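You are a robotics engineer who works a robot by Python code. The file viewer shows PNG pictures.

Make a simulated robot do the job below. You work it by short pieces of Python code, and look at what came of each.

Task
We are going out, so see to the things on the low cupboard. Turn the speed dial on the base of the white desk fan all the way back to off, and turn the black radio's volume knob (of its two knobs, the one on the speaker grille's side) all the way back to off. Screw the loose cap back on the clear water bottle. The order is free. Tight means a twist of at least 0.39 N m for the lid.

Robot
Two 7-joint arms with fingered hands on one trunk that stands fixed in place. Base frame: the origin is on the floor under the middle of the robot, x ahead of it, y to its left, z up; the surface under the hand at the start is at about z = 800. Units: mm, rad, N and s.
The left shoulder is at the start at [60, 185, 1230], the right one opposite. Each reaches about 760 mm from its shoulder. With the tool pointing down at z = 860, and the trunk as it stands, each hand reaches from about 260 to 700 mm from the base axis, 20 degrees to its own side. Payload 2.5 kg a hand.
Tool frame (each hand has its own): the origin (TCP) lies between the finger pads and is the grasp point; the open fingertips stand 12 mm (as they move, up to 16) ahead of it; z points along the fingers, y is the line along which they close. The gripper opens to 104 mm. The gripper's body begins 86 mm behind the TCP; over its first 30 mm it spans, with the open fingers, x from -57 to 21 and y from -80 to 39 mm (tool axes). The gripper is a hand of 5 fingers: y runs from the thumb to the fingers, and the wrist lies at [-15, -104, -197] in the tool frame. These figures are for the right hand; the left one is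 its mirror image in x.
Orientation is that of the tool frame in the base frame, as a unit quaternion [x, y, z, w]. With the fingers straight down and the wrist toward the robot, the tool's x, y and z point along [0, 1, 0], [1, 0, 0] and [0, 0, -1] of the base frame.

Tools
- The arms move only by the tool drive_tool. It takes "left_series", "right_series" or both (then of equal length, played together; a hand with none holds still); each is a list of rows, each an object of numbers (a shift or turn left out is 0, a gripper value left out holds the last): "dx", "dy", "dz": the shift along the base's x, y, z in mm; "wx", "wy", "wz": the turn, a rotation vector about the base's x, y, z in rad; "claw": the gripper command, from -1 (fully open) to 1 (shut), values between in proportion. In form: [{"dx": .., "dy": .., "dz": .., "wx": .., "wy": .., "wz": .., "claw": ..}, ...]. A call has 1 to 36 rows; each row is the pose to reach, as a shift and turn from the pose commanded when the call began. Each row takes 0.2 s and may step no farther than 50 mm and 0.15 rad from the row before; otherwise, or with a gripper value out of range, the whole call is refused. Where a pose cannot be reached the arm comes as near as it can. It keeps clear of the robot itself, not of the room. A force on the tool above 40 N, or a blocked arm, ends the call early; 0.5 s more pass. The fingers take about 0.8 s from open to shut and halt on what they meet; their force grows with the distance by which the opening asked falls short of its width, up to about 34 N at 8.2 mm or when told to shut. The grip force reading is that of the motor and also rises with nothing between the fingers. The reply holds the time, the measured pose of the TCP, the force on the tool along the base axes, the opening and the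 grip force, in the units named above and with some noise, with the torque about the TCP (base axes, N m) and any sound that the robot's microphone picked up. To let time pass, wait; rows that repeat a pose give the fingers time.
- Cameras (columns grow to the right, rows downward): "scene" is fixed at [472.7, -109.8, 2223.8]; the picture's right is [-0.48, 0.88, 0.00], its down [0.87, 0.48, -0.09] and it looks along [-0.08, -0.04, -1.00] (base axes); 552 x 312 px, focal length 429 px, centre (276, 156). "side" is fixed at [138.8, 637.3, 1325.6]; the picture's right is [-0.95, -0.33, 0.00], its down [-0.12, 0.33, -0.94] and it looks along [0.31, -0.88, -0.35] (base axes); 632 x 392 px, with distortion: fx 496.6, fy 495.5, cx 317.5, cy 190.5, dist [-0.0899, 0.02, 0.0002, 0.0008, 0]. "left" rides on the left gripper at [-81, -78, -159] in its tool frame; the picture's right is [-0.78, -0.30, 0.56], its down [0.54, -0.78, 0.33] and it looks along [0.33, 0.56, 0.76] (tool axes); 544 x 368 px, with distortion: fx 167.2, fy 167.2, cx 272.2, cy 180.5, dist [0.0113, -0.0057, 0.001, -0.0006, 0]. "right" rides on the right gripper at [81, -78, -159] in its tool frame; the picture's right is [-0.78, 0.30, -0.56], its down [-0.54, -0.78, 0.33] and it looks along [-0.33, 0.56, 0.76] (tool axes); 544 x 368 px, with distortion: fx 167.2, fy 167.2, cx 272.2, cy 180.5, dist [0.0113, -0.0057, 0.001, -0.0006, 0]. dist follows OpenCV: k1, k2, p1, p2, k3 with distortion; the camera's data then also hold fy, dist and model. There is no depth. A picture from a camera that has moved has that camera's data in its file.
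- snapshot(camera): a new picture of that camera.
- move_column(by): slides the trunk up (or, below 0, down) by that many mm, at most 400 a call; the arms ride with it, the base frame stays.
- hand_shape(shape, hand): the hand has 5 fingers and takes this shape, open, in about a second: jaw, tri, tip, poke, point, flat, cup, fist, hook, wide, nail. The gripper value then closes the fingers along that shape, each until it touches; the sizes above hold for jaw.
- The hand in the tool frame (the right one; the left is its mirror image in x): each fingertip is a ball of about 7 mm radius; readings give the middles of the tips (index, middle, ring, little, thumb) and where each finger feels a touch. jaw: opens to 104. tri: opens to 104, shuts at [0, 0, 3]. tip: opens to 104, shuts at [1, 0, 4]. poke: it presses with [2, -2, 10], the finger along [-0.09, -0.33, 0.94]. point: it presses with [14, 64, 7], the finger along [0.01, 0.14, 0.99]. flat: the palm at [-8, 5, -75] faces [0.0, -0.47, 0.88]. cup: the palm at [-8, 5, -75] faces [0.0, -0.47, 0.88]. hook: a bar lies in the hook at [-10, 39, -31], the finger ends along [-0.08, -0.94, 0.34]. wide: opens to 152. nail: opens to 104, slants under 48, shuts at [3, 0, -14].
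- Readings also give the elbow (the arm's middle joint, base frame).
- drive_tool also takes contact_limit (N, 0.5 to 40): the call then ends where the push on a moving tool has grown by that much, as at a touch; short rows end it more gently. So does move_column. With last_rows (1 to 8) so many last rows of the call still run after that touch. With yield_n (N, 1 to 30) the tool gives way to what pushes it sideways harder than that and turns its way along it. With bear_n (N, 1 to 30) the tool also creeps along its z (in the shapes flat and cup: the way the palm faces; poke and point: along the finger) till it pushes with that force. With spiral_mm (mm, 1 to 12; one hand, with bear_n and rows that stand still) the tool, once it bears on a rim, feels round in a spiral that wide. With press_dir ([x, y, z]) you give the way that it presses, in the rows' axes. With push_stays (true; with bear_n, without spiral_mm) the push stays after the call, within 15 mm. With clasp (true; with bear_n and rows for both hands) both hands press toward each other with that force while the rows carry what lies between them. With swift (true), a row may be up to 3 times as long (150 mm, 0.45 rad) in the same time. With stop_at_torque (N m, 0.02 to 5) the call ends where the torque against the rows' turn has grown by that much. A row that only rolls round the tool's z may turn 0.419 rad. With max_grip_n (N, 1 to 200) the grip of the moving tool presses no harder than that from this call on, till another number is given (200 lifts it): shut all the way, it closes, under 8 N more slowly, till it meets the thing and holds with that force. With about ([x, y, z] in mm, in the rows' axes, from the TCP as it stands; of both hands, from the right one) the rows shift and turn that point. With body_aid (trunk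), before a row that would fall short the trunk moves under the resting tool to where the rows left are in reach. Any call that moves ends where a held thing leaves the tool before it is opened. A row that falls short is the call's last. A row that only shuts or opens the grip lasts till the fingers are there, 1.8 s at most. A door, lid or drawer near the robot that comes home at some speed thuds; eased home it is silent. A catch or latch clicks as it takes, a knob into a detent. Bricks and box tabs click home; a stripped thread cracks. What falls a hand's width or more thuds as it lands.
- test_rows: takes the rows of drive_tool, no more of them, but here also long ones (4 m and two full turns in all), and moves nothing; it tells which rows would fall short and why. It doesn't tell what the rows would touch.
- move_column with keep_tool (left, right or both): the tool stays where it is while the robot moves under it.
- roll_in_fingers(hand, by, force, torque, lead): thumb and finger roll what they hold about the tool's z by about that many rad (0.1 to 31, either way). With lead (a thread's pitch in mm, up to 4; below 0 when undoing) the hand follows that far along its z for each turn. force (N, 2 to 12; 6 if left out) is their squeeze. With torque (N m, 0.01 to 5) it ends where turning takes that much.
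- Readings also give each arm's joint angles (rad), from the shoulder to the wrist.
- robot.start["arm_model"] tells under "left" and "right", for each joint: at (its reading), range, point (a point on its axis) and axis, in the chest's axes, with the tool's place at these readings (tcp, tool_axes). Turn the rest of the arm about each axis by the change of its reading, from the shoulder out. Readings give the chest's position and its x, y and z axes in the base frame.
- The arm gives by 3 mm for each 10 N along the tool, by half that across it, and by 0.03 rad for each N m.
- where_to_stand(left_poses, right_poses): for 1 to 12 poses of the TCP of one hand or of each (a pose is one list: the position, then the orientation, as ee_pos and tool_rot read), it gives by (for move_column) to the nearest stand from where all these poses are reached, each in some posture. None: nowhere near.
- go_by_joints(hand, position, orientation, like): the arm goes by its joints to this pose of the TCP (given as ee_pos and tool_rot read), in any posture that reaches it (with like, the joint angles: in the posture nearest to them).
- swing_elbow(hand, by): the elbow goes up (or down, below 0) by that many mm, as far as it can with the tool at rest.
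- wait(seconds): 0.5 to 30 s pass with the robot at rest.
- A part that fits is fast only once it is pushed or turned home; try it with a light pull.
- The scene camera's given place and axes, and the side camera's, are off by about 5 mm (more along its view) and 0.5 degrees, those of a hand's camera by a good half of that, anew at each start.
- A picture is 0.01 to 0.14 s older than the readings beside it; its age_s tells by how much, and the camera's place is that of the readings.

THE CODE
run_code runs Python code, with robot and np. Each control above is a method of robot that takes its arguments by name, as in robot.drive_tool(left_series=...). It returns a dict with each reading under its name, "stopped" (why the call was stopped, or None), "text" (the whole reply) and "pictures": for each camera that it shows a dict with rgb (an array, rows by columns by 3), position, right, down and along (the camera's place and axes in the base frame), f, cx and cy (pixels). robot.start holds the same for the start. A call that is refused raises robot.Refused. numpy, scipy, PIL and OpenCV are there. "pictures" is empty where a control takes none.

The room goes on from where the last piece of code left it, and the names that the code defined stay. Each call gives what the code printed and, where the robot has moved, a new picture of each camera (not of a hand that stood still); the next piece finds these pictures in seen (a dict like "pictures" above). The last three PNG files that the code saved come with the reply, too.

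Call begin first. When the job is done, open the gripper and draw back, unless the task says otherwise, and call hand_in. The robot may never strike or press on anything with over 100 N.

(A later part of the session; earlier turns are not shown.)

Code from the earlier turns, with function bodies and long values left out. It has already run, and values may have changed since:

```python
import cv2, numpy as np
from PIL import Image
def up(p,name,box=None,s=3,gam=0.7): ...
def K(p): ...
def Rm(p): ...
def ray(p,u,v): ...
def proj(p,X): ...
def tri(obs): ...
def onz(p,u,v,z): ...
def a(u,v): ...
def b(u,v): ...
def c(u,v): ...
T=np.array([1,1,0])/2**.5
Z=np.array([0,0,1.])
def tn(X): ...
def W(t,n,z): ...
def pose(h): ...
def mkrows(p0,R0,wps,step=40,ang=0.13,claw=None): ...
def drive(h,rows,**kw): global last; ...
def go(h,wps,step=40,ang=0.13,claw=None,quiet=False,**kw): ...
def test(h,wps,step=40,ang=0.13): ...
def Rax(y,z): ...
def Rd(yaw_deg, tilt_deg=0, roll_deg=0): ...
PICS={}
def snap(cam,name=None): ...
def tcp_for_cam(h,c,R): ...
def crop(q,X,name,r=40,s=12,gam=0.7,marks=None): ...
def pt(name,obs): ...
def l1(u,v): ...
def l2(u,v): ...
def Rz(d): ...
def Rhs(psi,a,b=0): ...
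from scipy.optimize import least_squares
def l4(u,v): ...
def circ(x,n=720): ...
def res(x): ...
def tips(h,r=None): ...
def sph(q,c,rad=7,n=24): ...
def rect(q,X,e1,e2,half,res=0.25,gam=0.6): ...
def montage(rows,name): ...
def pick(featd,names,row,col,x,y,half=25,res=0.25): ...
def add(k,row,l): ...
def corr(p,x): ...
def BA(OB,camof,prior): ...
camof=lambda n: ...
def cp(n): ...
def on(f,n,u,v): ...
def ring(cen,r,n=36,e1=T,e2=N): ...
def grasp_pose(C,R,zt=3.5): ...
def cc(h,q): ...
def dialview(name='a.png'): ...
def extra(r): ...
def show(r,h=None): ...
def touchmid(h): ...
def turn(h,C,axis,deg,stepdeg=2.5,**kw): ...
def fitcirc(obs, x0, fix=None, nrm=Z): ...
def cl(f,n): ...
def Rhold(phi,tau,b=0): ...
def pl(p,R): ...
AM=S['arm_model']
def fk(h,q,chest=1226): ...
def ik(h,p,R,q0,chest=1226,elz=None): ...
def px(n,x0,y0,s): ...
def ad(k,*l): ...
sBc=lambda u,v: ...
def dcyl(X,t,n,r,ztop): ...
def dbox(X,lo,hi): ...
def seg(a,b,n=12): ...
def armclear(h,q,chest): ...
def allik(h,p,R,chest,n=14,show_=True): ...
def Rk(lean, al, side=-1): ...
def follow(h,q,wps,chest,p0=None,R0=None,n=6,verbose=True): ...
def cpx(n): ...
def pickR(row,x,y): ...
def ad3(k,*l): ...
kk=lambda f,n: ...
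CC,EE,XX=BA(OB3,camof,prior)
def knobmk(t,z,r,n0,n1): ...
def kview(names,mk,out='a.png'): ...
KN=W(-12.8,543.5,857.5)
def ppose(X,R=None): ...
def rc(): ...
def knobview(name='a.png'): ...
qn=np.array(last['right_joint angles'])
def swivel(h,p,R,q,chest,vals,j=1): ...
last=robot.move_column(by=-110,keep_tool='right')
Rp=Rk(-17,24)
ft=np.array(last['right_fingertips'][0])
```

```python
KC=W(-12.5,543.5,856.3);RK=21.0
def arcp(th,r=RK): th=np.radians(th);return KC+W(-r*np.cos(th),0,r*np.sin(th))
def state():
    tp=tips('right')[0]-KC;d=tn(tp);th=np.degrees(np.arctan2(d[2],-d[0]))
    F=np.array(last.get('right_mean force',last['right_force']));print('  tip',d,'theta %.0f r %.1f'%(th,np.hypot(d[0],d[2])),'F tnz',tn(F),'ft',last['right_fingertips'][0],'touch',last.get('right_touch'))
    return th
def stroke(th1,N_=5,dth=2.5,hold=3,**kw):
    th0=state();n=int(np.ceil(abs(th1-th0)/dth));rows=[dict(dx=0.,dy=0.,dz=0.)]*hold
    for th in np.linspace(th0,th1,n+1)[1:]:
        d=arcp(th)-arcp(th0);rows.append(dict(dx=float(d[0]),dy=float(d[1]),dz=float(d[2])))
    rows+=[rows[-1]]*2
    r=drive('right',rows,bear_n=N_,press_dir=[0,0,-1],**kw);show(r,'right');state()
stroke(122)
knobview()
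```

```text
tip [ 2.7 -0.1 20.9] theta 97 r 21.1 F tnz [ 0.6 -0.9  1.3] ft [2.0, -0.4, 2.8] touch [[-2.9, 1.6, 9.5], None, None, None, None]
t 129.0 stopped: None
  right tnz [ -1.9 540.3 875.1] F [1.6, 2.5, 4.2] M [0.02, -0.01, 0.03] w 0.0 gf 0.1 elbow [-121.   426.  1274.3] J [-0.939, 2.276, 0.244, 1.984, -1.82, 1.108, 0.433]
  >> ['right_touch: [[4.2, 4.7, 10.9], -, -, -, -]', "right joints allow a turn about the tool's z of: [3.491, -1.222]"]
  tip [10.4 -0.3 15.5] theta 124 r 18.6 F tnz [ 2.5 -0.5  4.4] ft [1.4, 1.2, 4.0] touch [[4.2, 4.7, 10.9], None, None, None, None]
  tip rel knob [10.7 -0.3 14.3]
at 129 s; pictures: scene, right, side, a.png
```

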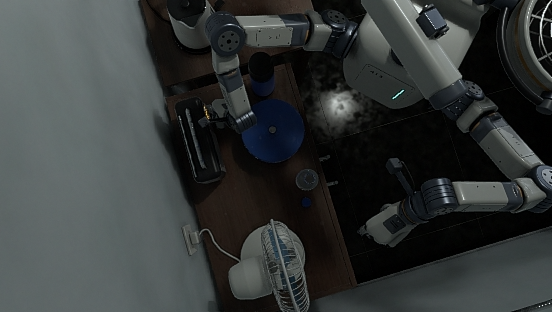

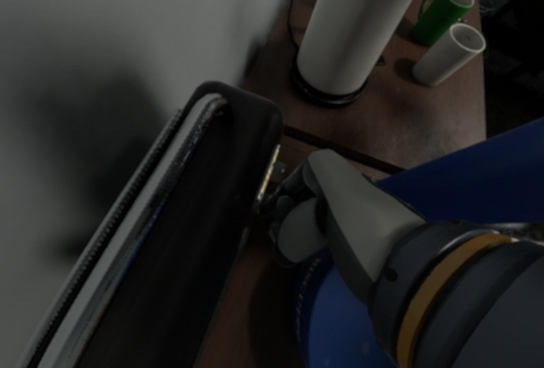

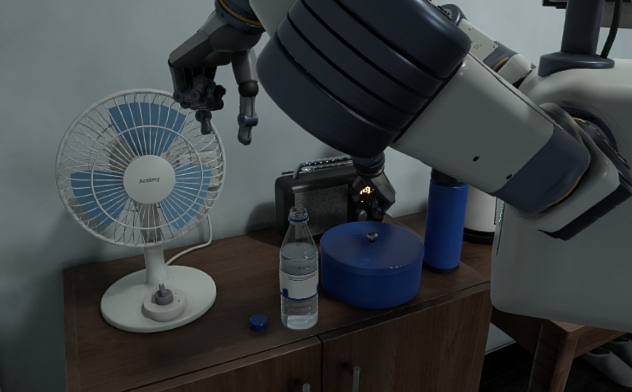

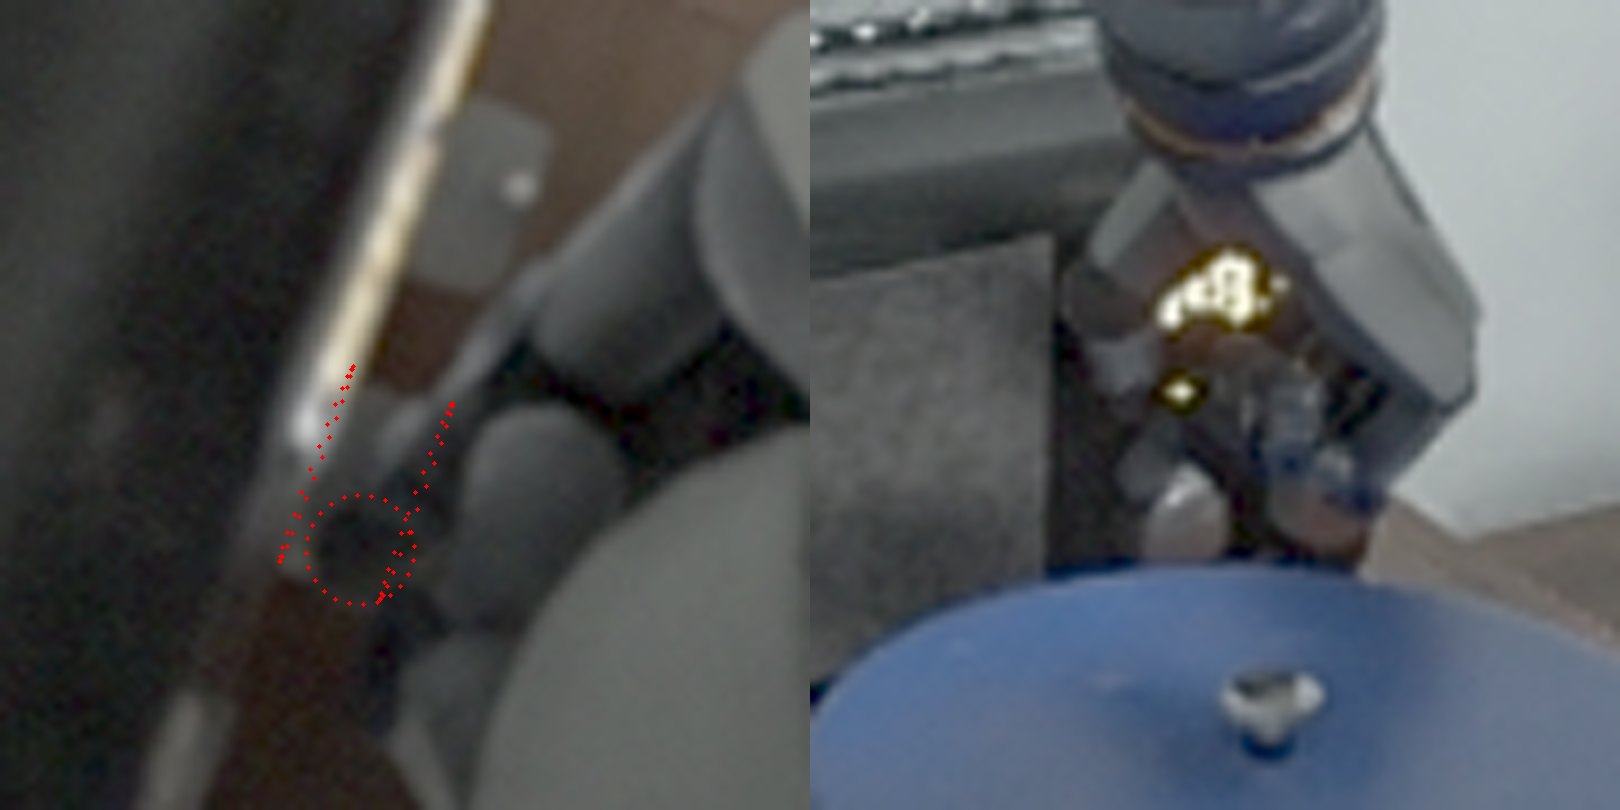

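```python
def liftoff():
    th=state();p,R=pose('right');u=(arcp(th)-KC)/RK
    go('right',[(p+u*8,R)],step=4,quiet=True)
liftoff()
go('right',[(ppose(KN+W(10,-25,110)),Rp)],step=20);rc()
def avgsnap(cam,n=4):
    ps=[snap(cam) for i in range(n)];p=dict(ps[0]);p['rgb']=np.mean([x['rgb'] for x in ps],0).astype(np.uint8);return p
def face(p): return rect(corr(p,CC['side']+EE['s_side']),W(-35,540,880),-T,-Z,60,0.2,0.6)
f0=face(PICS['s_side']);f1=face(avgsnap('side'))
Image.fromarray(np.hstack([f0,f1])).save('a.png')
```

```text
tip [10.4 -0.3 15.5] theta 124 r 18.6 F tnz [ 2.5 -0.5  4.4] ft [1.4, 1.2, 4.0] touch [[4.2, 4.7, 10.9], None, None, None, None]
t 131.4 stopped: None
  right tnz [ -1.1 513.4 968.9] F [-0.6, -0.6, -0.8] M [0.0, -0.03, 0.0] w 0.0 gf 0.0 elbow [-163.8  395.1 1318.8] J [-0.531, 2.238, 0.199, 2.173, -1.625, 1.323, 0.319]
  >> ["right joints allow a turn about the tool's z of: [2.269, -1.047]"]
  clear {'flask': ('wrist', 59)} chest 1181.9
at 131 s; pictures: scene, right, side, a.png
```

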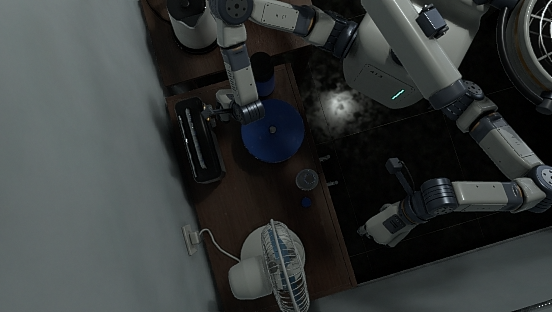

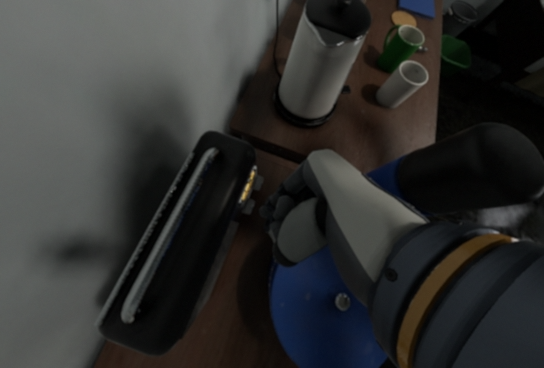

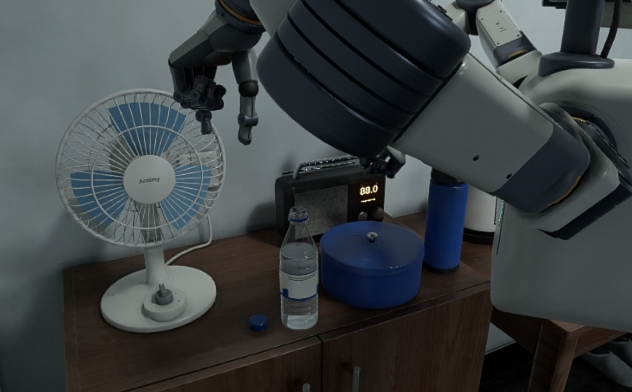

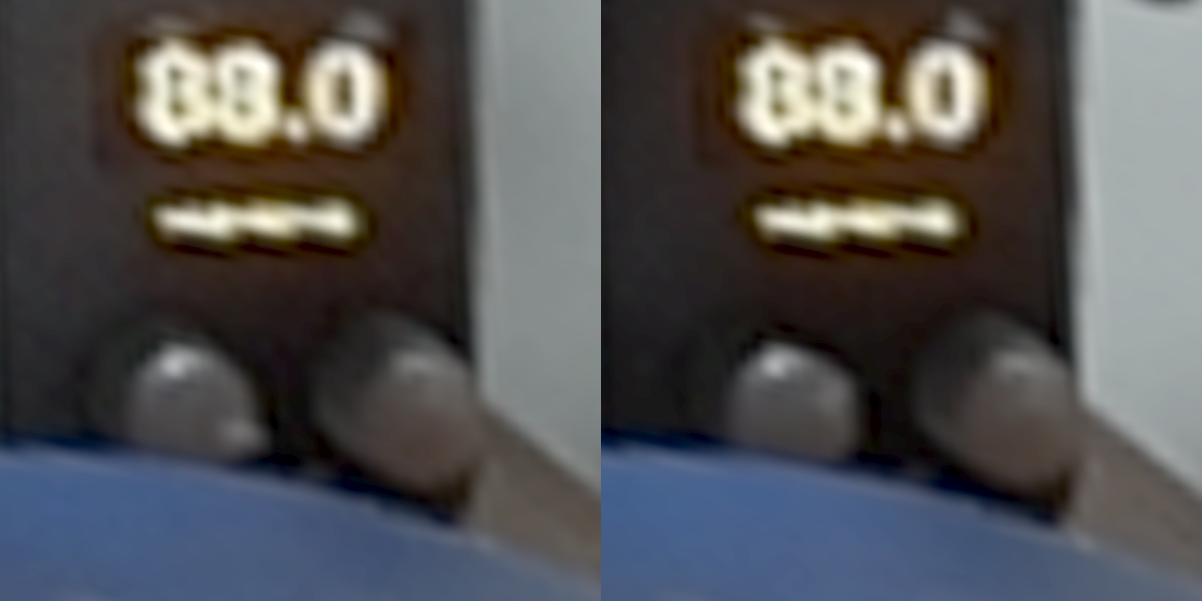

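```python
ft=np.array([2.1,0.5,3.2])
def land(th=64,via=True):
    if via: go('right',[(ppose(arcp(95,31)),Rp),(ppose(arcp(th,28)),Rp)],step=6,quiet=True,contact_limit=4)
    if last['stopped']: show(last,'right');return False
    go('right',[(ppose(arcp(th,19.5)),Rp)],step=1.5,contact_limit=3);state();return True
go('right',[(ppose(KN+W(0,-4,48)),Rp)],step=15,quiet=True)
if land(): stroke(125)
knobview()
```

```text
t 136.1 stopped: None
  right tnz [-19.9 540.6 876.8] F [-0.2, 1.7, 1.1] M [0.0, 0.01, 0.0] w 0.0 gf 0.1 elbow [-138.9  422.1 1271.1] J [-0.883, 2.22, 0.185, 2.021, -1.868, 1.117, 0.426]
  >> ["right joints allow a turn about the tool's z of: [3.491, -1.047]"]
  tip [-7.8 -0.2 18.8] theta 67 r 20.3 F tnz [ 1.1 -1.3  1.1] ft [1.8, 0.9, 2.5] touch None
  tip [-7.8 -0.2 18.8] theta 67 r 20.3 F tnz [ 1.1 -1.3  1.1] ft [1.8, 0.9, 2.5] touch None
t 142.4 stopped: None
  right tnz [  3.  541.5 872.2] F [1.6, 3.6, 5.2] M [0.0, -0.01, 0.0] w 0.0 gf 0.1 elbow [-119.1  429.1 1266.5] J [-0.963, 2.285, 0.264, 1.972, -1.824, 1.105, 0.449]
  >> ['right_touch: [[-0.6, 6.4, 4.7], -, -, -, -]', "right joints allow a turn about the tool's z of: [6.283, -1.222]", 'heard: click']
  tip [15.1  0.7 14.2] theta 137 r 20.7 F tnz [ 3.9 -1.3  7.1] ft [1.8, 0.9, 2.5] touch [[-0.6, 6.4, 4.7], None, None, None, None]
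  tip rel knob [15.4  0.7 13. ]
at 142 s; pictures: scene, right, side, a.png
```

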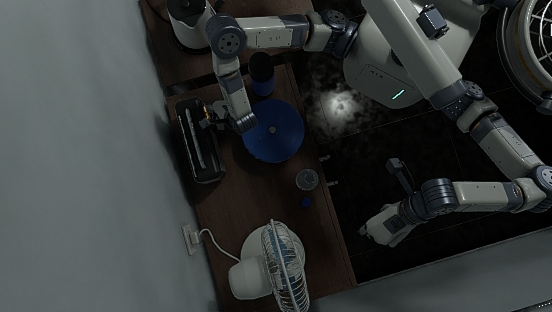

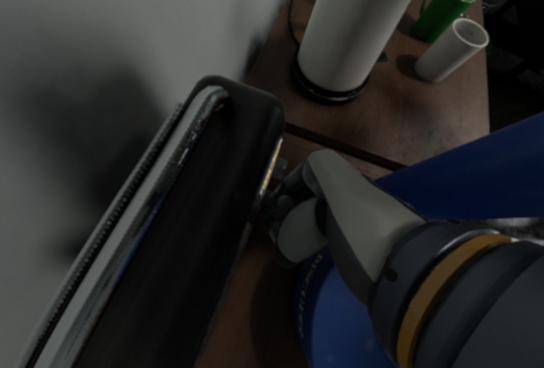

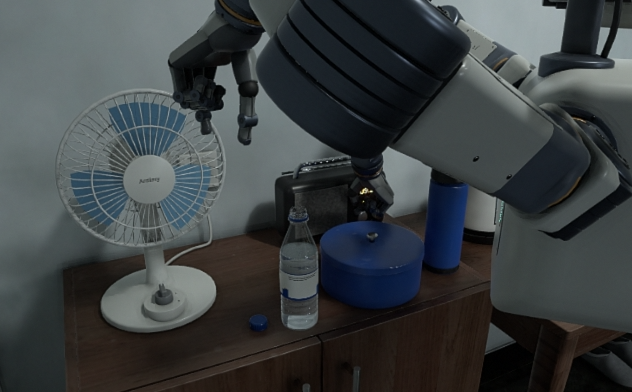

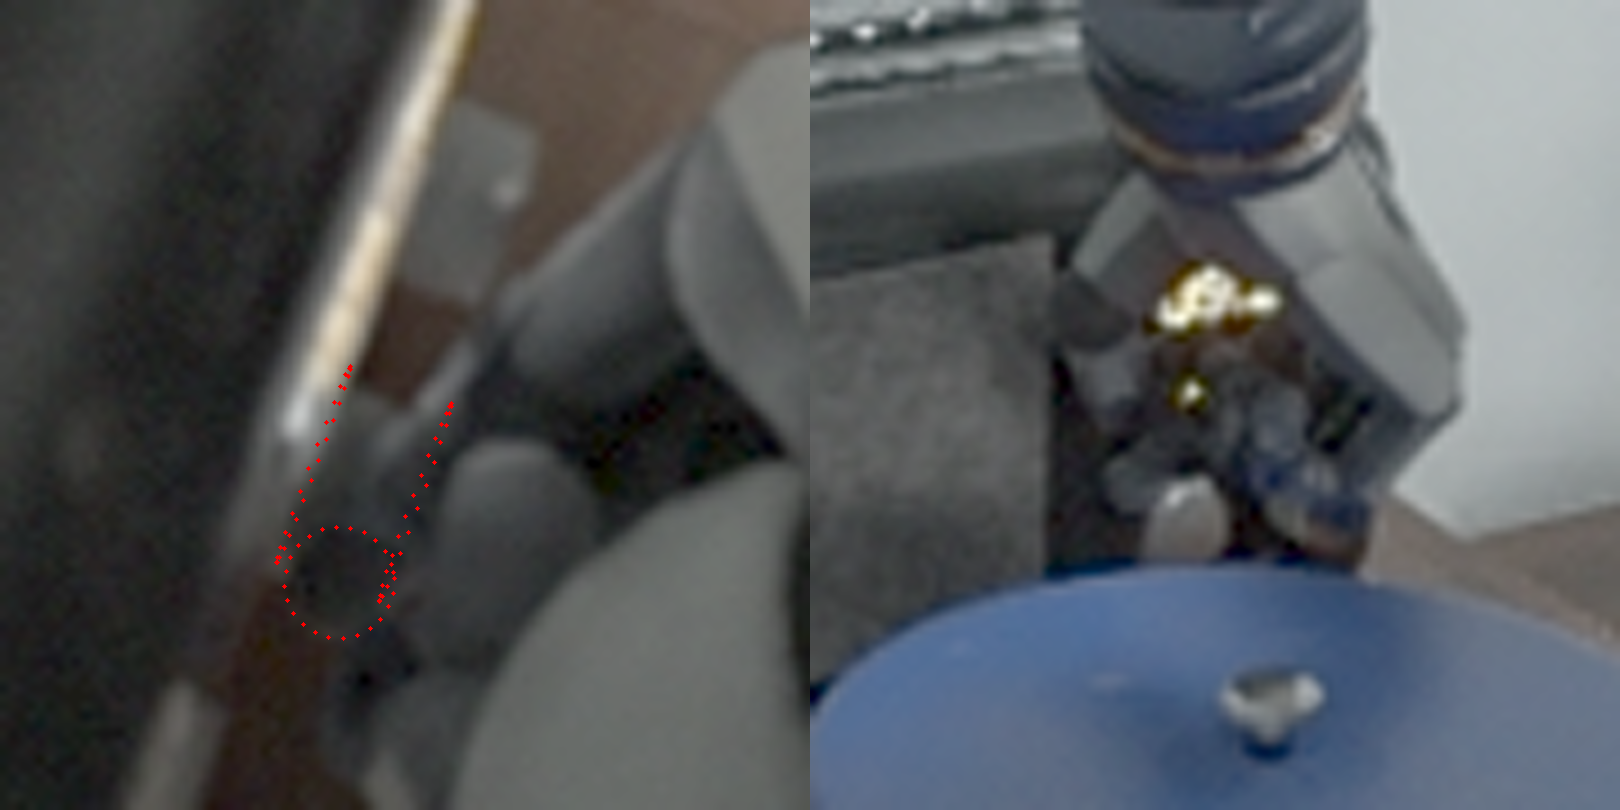

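```python
liftoff()
go('right',[(ppose(arcp(110,32)),Rp)],step=6,quiet=True,contact_limit=4)
if land(62): stroke(115)
knobview()
```

```text
tip [15.1  0.7 14.2] theta 137 r 20.7 F tnz [ 3.9 -1.3  7.1] ft [1.8, 0.9, 2.5] touch [[-0.6, 6.4, 4.7], None, None, None, None]
t 147.5 stopped: None
  right tnz [-22.8 542.2 877.5] F [-0.6, -0.3, -0.5] M [0.01, -0.01, -0.02] w 0.0 gf 0.1 elbow [-139.9  423.7 1271.5] J [-0.874, 2.208, 0.18, 2.021, -1.871, 1.114, 0.412]
  >> ["right joints allow a turn about the tool's z of: [3.491, -1.047]"]
  tip [-10.6   1.9  19.3] theta 61 r 22.0 F tnz [-0.6 -0.2 -0.5] ft [2.2, 0.9, 2.9] touch None
  tip [-10.6   1.9  19.3] theta 61 r 22.0 F tnz [-0.6 -0.2 -0.5] ft [2.2, 0.9, 2.9] touch None
t 153.2 stopped: None
  right tnz [ -1.6 542.  874.1] F [1.5, 1.6, 4.7] M [0.03, -0.04, 0.01] w 0.0 gf 0.0 elbow [-123.6  425.7 1267.7] J [-0.951, 2.272, 0.251, 1.981, -1.831, 1.11, 0.438]
  >> ['right_touch: [[-2.0, -1.1, 7.5], -, -, -, -]', "right joints allow a turn about the tool's z of: [3.491, -1.222]", 'heard: click']
  tip [14.8  1.  18.6] theta 129 r 23.8 F tnz [0.9 0.1 3.8] ft [2.1, -4.0, 1.4] touch [[-2.0, -1.1, 7.5], None, None, None, None]
  tip rel knob [15.1  1.  17.4]
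at 153 s; pictures: scene, right, side, a.png
```

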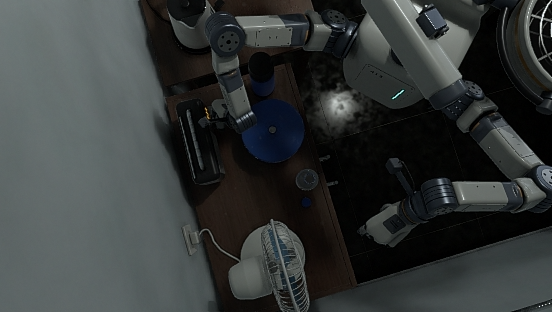

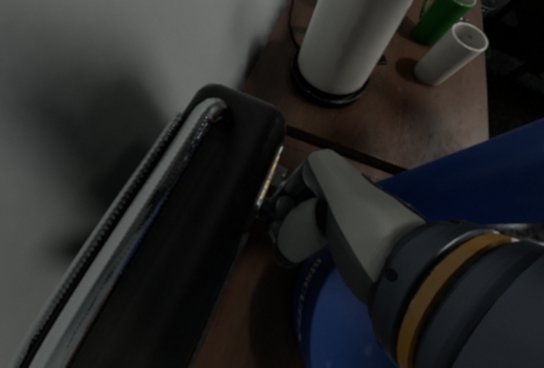

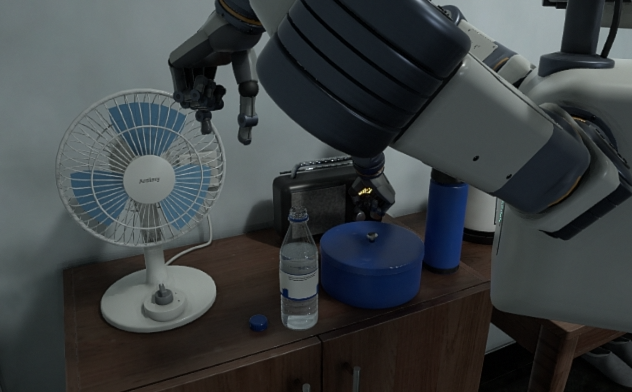

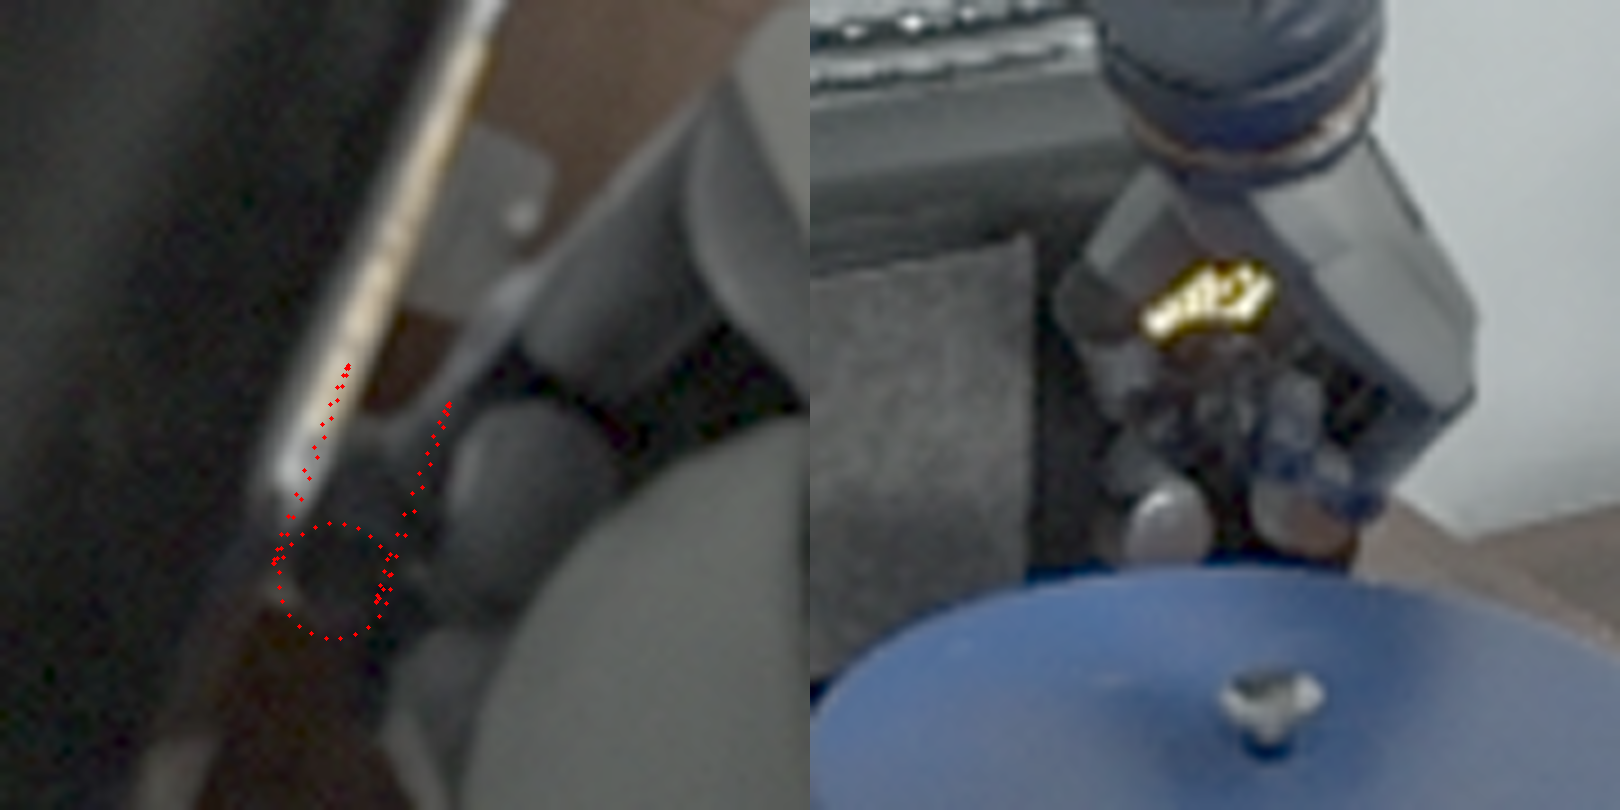

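```python
p,R=pose('right');go('right',[(p+W(2,0,9),R)],step=4,quiet=True)
go('right',[(ppose(KN+W(8,-6,50)),Rp)],step=15,quiet=True)
go('right',[(ppose(KN+W(20,-45,105),Rk(-17,38)),Rk(-17,38))],step=15);rc()
PICS['r6']=avgsnap('right');s3=avgsnap('side')
f1=face(s3);Image.fromarray(np.hstack([f0,f1])).save('a.png')
q=cpx('r6')
i1=crop(q,W(-20,545,870),None,45,10,0.5,marks=np.vstack([knobmk(-12.8,857.5,14.5,538,553),knobmk(-59.5,857.5,14.5,538,553),XX['gTR'],XX['gBR']])).im
Image.fromarray(i1).save('b.png')
i2=rect(q,W(40,553,885),-T,-Z,130,0.3,0.5);i3=rect(cpx('r5'),W(40,553,885),-T,-Z,130,0.3,0.5);montage([[i3,i2]],'c.png')
```

```text
t 156.8 stopped: None
  right tnz [  7.5 494.4 962. ] F [-0.7, 0.1, -0.1] M [-0.02, -0.01, 0.04] w 0.0 gf 0.3 elbow [-122.6  406.6 1314. ] J [-0.737, 2.339, 0.339, 2.32, -1.81, 1.428, 0.808]
  >> ["right joints allow a turn about the tool's z of: [3.665, -0.873]"]
  clear {'flask': ('wrist', 49)} chest 1181.8
at 157 s; pictures: scene, right, side, a.png, b.png, c.png
```

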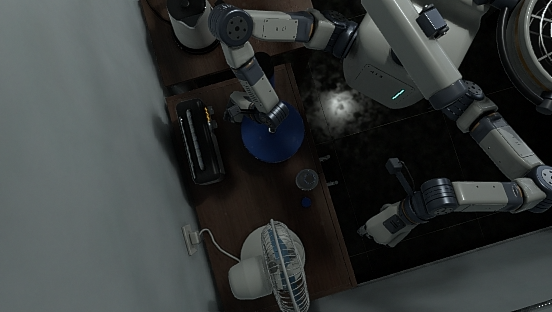

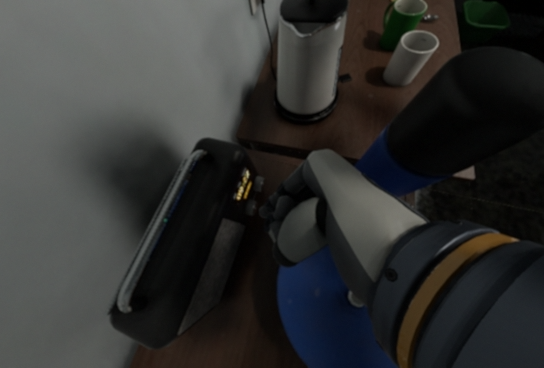

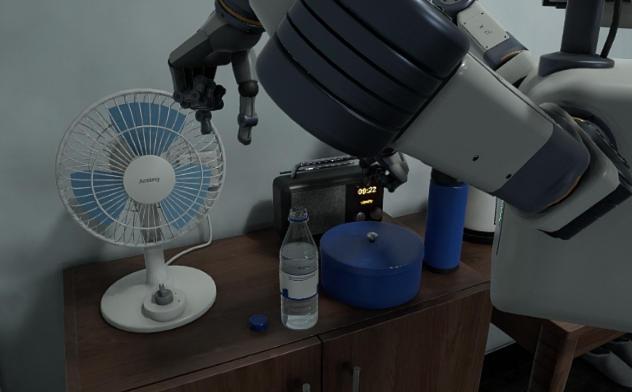

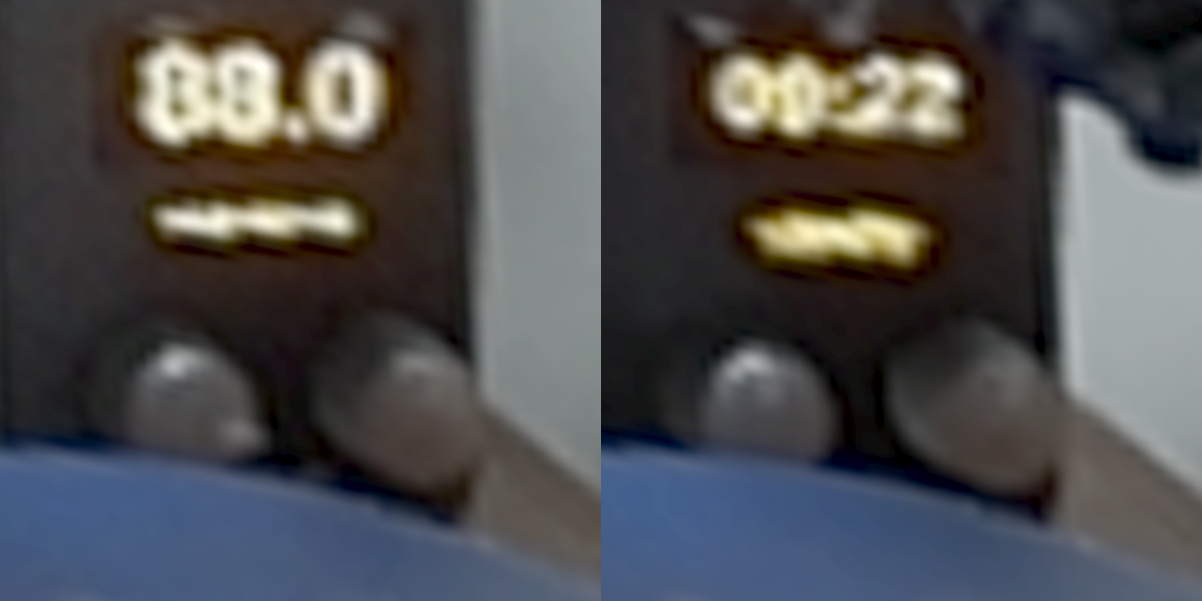

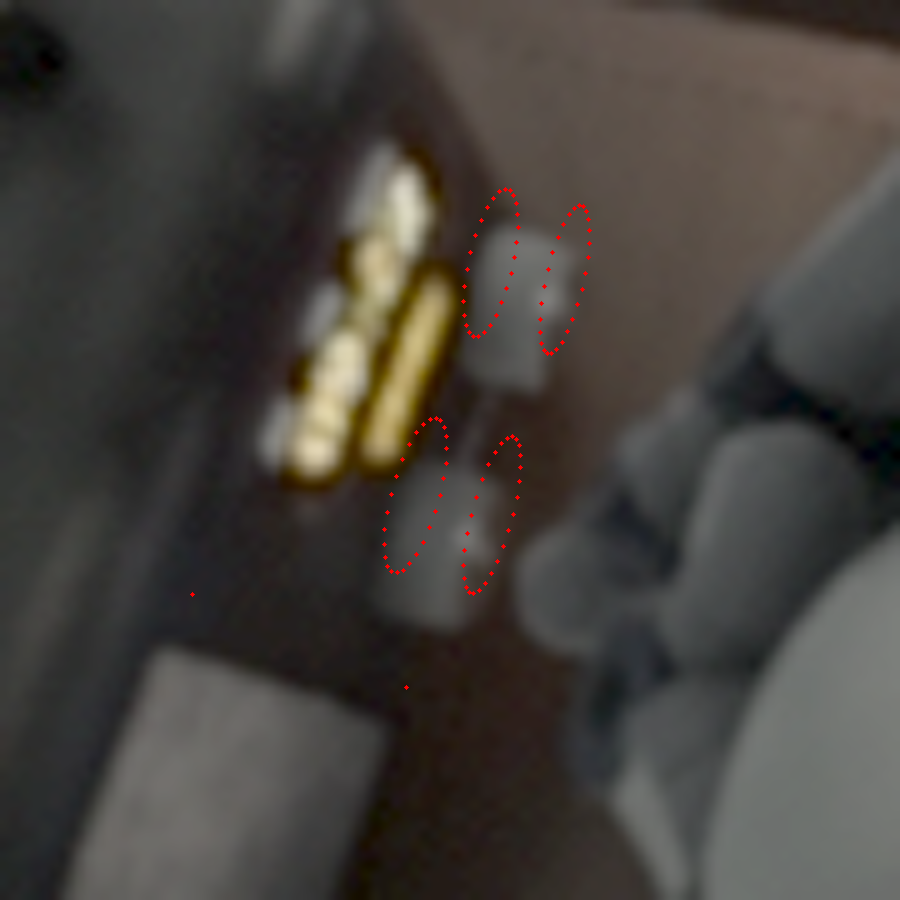

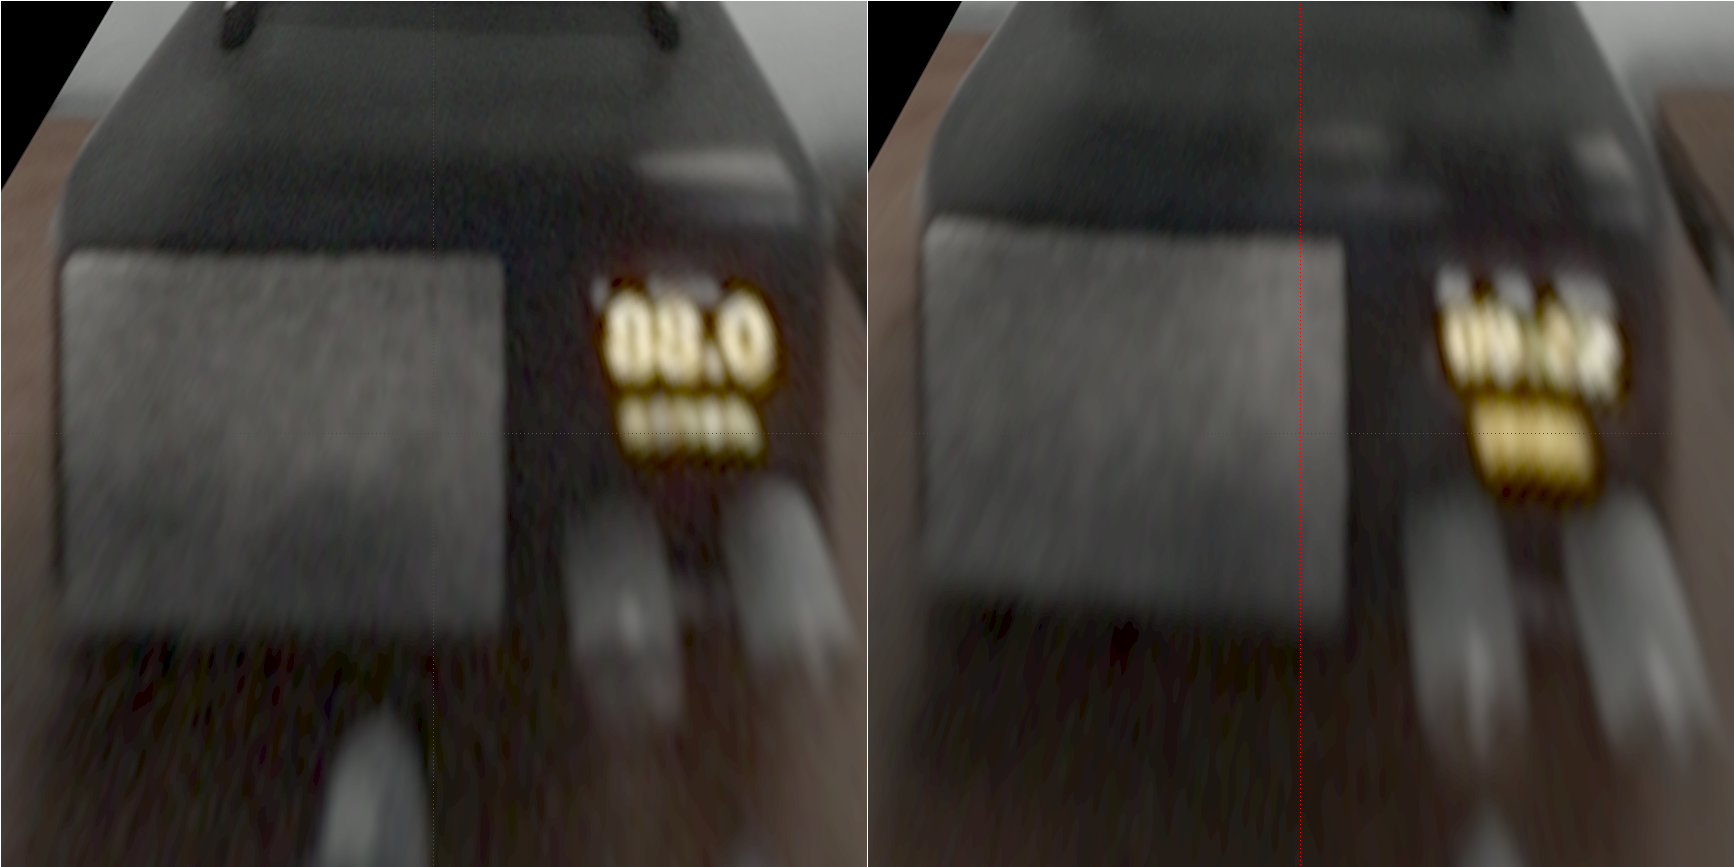

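```python
k6=crop(q,W(-20,545,870),None,45,10,0.5)
print(tn(onz(*k6(155,647),937.4)),tn(XX['gTR']),tn(onz(*k6(391,733),828.8)),tn(XX['gBR']))
dsh=(onz(*k6(155,647),937.4)-XX['gTR']+onz(*k6(391,733),828.8)-XX['gBR'])/2;print(tn(dsh))
KC=KC+dsh;KN=KN+dsh
go('right',[(ppose(KN+W(0,-6,50)),Rp)],step=15,quiet=True);rc()
go('right',[(ppose(arcp(86,28)),Rp)],step=6,quiet=True,contact_limit=3)
go('right',[(ppose(arcp(86,17)),Rp)],step=0.8,contact_limit=4);state()
last=robot.wait(seconds=1);print(last['text'][:0]);state()
knobview()
```

```text
[ 27.5 555.4 937.4] [ 19.6 553.  937.4] [ 28.2 552.2 828.8] [ 19.2 552.  828.8]
[ 8.4  1.3 -0. ]
  clear {'flask': ('wrist', 70), 'radio': ('wrist', 55)} chest 1181.8
t 163.0 stopped: stopped in row 13 (right hand): the force on the tool changed by as much as was asked; the commanded pose now lies on the row's line, as far along as the tool got
  right tnz [ -4.2 539.9 880.3] F [0.9, 1.5, 2.6] M [0.01, -0.03, -0.03] w 0.0 gf 0.2 elbow [-134.5  425.4 1268.3] J [-0.934, 2.224, 0.274, 1.99, -1.834, 1.154, 0.403]
  >> ['right_touch: [[-3.1, 1.2, 10.3], -, -, -, -]', "right joints allow a turn about the tool's z of: [3.491, -1.222]", "stopped in row 13 (right hand): the force on the tool changed by as much as was asked; the commanded pose now lies on the row's line, as far along as the tool got"]
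  tip [ 2.  -2.4 21.8] theta 95 r 21.9 F tnz [ 1.7 -0.4  2.6] ft [1.1, -1.4, 3.5] touch [[-3.1, 1.2, 10.3], None, None, None, None]

  tip [ 1.1 -1.8 22.7] theta 93 r 22.7 F tnz [1.4 0.2 3. ] ft [2.1, -0.3, 3.1] touch [[-2.5, 1.6, 9.9], None, None, None, None]
  tip rel knob [ 1.4 -1.8 21.5]
at 164 s; pictures: scene, right, side, a.png
```

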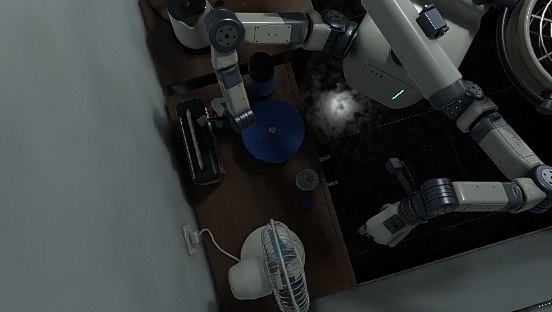

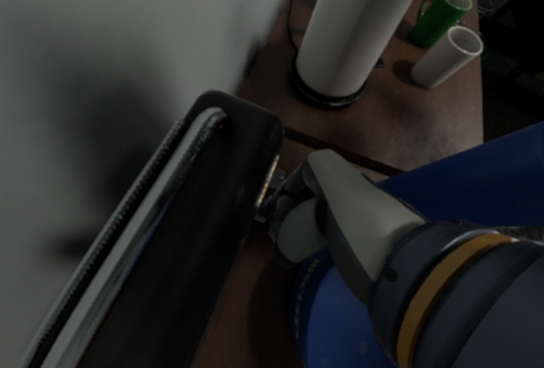

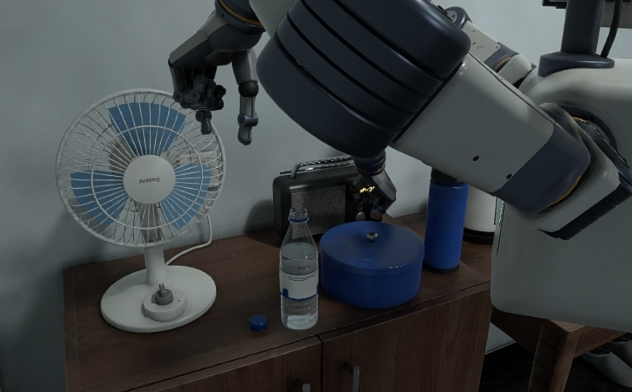

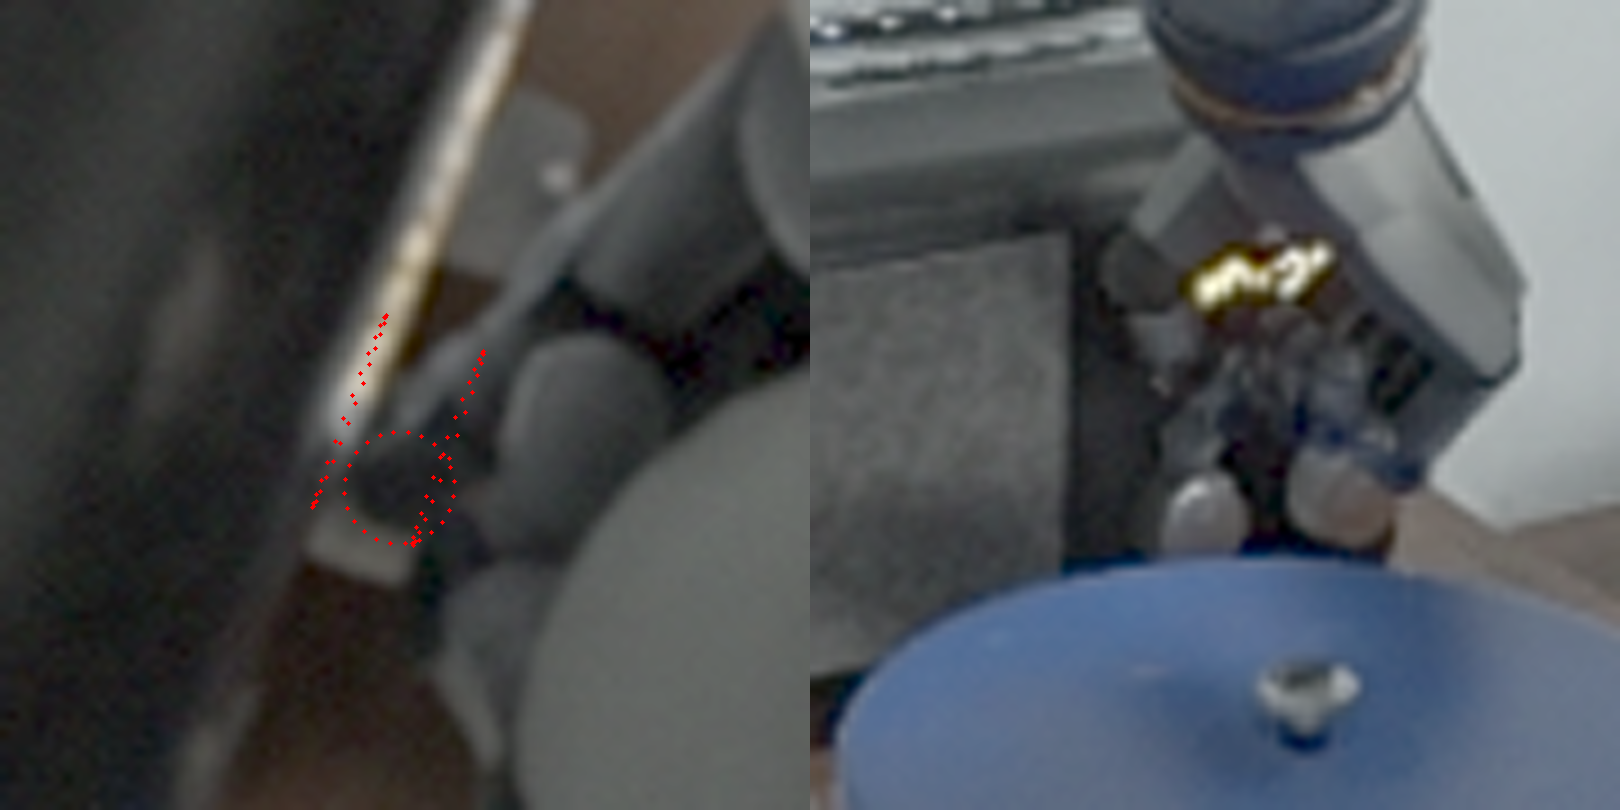

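```python
for i in range(5):
    d=W(1.5,0.2,-0.55 if i<2 else -0.4)
    row=dict(dx=float(d[0]),dy=float(d[1]),dz=float(d[2]))
    r=drive('right',[row]*6);extra(r);state()
    if tn(r['right_mean force'])[0]<-2.2: break
knobview()
```

```text
>> ['right_touch: [[-3.6, 1.6, 9.1], -, -, -, -]', "right joints allow a turn about the tool's z of: [3.491, -1.222]"]
  tip [ 2.   0.3 20.5] theta 96 r 20.6 F tnz [ 1.7 -1.7  4.9] ft [2.1, -0.3, 3.1] touch [[-3.6, 1.6, 9.1], None, None, None, None]
  >> ['right_touch: [[-3.2, 3.3, 9.8], -, -, -, -]', "right joints allow a turn about the tool's z of: [3.491, -1.222]"]
  tip [ 0.7 -1.5 20.3] theta 92 r 20.3 F tnz [ 0.1 -0.8  8.2] ft [1.4, 1.0, 3.6] touch [[-3.2, 3.3, 9.8], None, None, None, None]
  >> ['right_touch: [[-3.1, 2.1, 9.7], -, -, -, -]', "right joints allow a turn about the tool's z of: [3.491, -1.222]"]
  tip [ 3.5  0.1 19.5] theta 100 r 19.8 F tnz [-0.6 -1.1  8.6] ft [2.3, 0.3, 2.7] touch [[-3.1, 2.1, 9.7], None, None, None, None]
  >> ['right_touch: [[-3.4, 2.5, 10.2], -, -, -, -]', "right joints allow a turn about the tool's z of: [3.316, -1.222]"]
  tip [ 4.7  0.3 18.5] theta 104 r 19.0 F tnz [ 1.2 -0.   4.6] ft [2.3, 0.3, 2.7] touch [[-3.4, 2.5, 10.2], None, None, None, None]
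  >> ['right_touch: [[-2.5, 4.4, 9.6], -, -, -, -]', "right joints allow a turn about the tool's z of: [3.316, -1.222]"]
  tip [ 6.6  0.6 18.9] theta 109 r 20.0 F tnz [ 1.2 -0.3  4.7] ft [1.6, 1.4, 3.1] touch [[-2.5, 4.4, 9.6], None, None, None, None]
  tip rel knob [ 6.9  0.6 17.7]
at 171 s; pictures: scene, right, side, a.png
```

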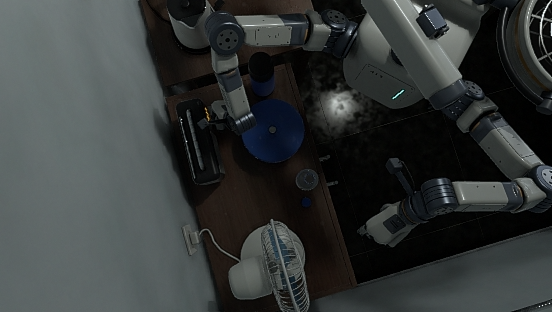

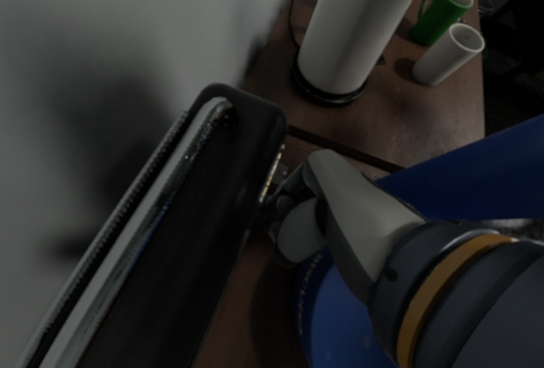

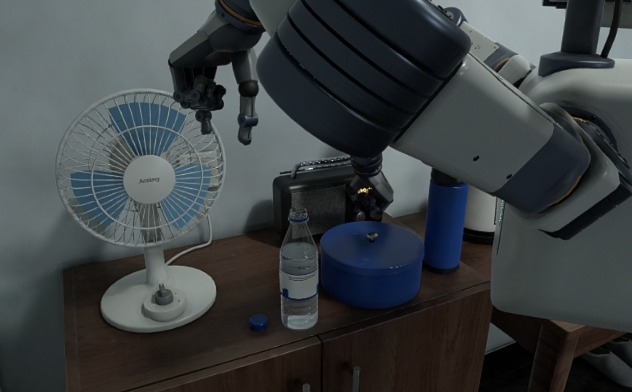

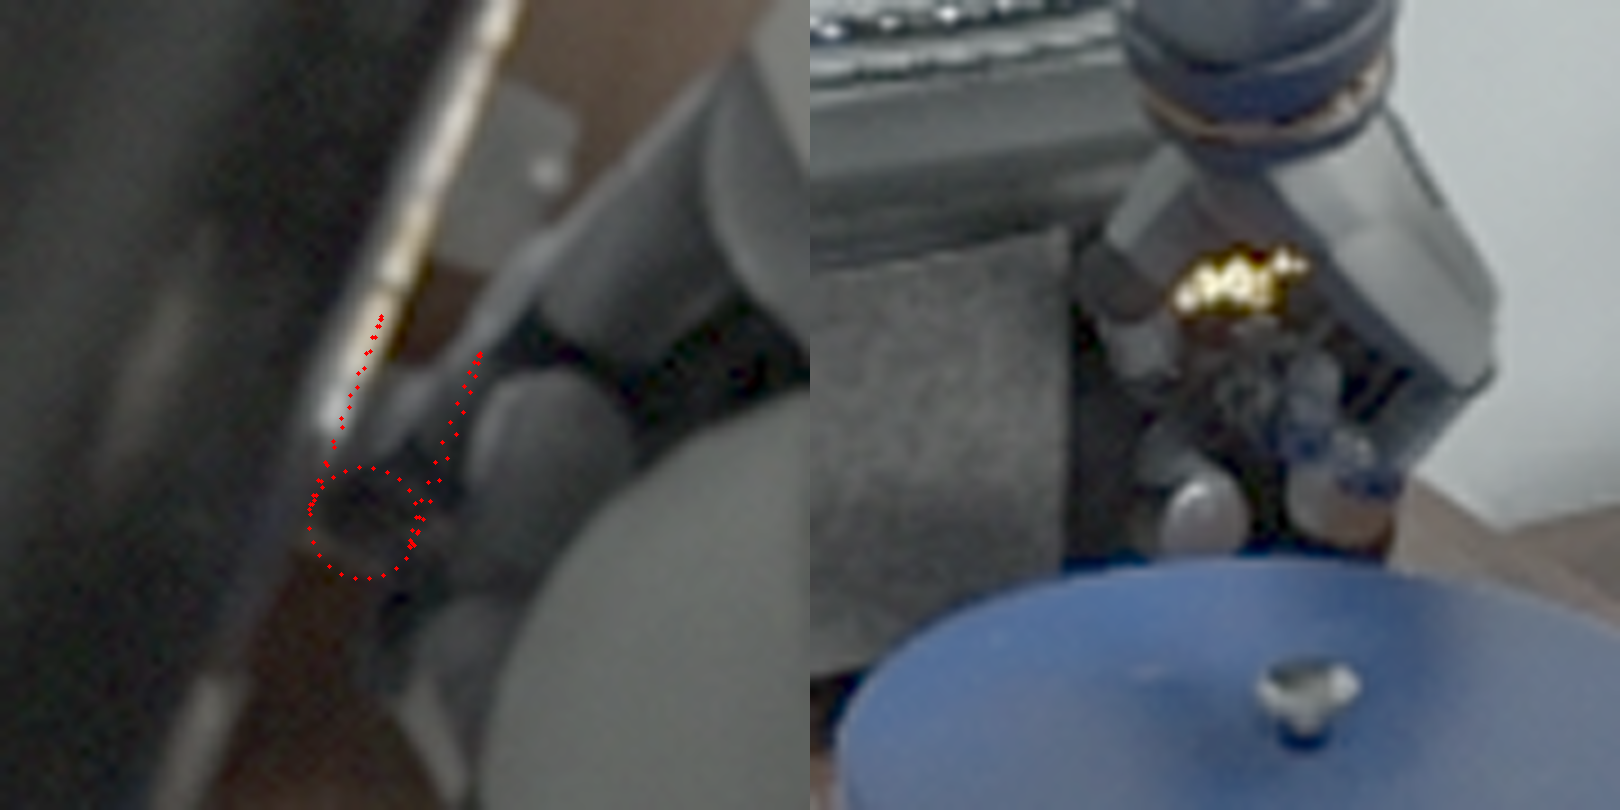

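```python
def ft_now():
    d=tn(tips('right')[0]-KC);th=np.arctan2(d[2],-d[0]);F=tn(last.get('right_mean force',last['right_force']))
    rad=np.array([-np.cos(th),np.sin(th)]);tan=np.array([np.sin(th),np.cos(th)])
    return np.degrees(th),np.hypot(d[0],d[2]),F[[0,2]]@rad,-F[[0,2]]@tan,rad,tan,d
def steps(n,Nn=6,ds=1.3,thmax=124,lim=3.2):
    for i in range(n):
        th,r_,Fn,Ft,rad,tan,d=ft_now()
        if th>thmax or Ft>lim: break
        v=tan*ds+rad*(-ds*ds/40+np.clip((Fn-Nn)*0.15,-0.5,0.5))
        dd=W(v[0],np.clip(-0.3*d[1],-.3,.3),v[1]);row=dict(dx=float(dd[0]),dy=float(dd[1]),dz=float(dd[2]))
        r=drive('right',[row]*6)
        th,r_,Fn,Ft,rad,tan,d=ft_now()
        print('th %.0f r %.1f n %.1f Fn %.1f Ft %.1f'%(th,r_,d[1],Fn,Ft),'tcp',tn(pose('right')[0]),last['right_fingertips'][0],last.get('right_touch',[None])[0],'CLICK' if 'heard' in r['text'] else '')
steps(7)
knobview()
```

```text
th 110 r 18.2 n 0.6 Fn 6.7 Ft 0.5 tcp [  3.7 542.7 876.2] [1.6, 2.5, 3.0] [-3.7, 3.7, 9.7] 
th 117 r 19.9 n -0.1 Fn 6.8 Ft 1.6 tcp [  7.4 541.5 877. ] [2.0, 3.2, 3.2] [-1.8, 6.0, 10.0] 
th 115 r 18.8 n 1.0 Fn 6.0 Ft 0.9 tcp [  6.2 542.6 876.3] [2.0, 3.2, 3.2] [1.8, 5.9, 10.7] 
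th 120 r 19.0 n -0.2 Fn 6.0 Ft 0.7 tcp [  7.2 540.9 875.6] [2.4, 2.5, 3.6] [4.0, 7.1, 9.7] 
th 125 r 17.5 n 1.2 Fn 5.8 Ft 1.6 tcp [  7.8 542.4 873.5] [2.4, 2.5, 3.6] [0.8, 8.5, 8.4] 
  tip rel knob [10.5  1.2 13.1]
at 178 s; pictures: scene, right, side, a.png
```

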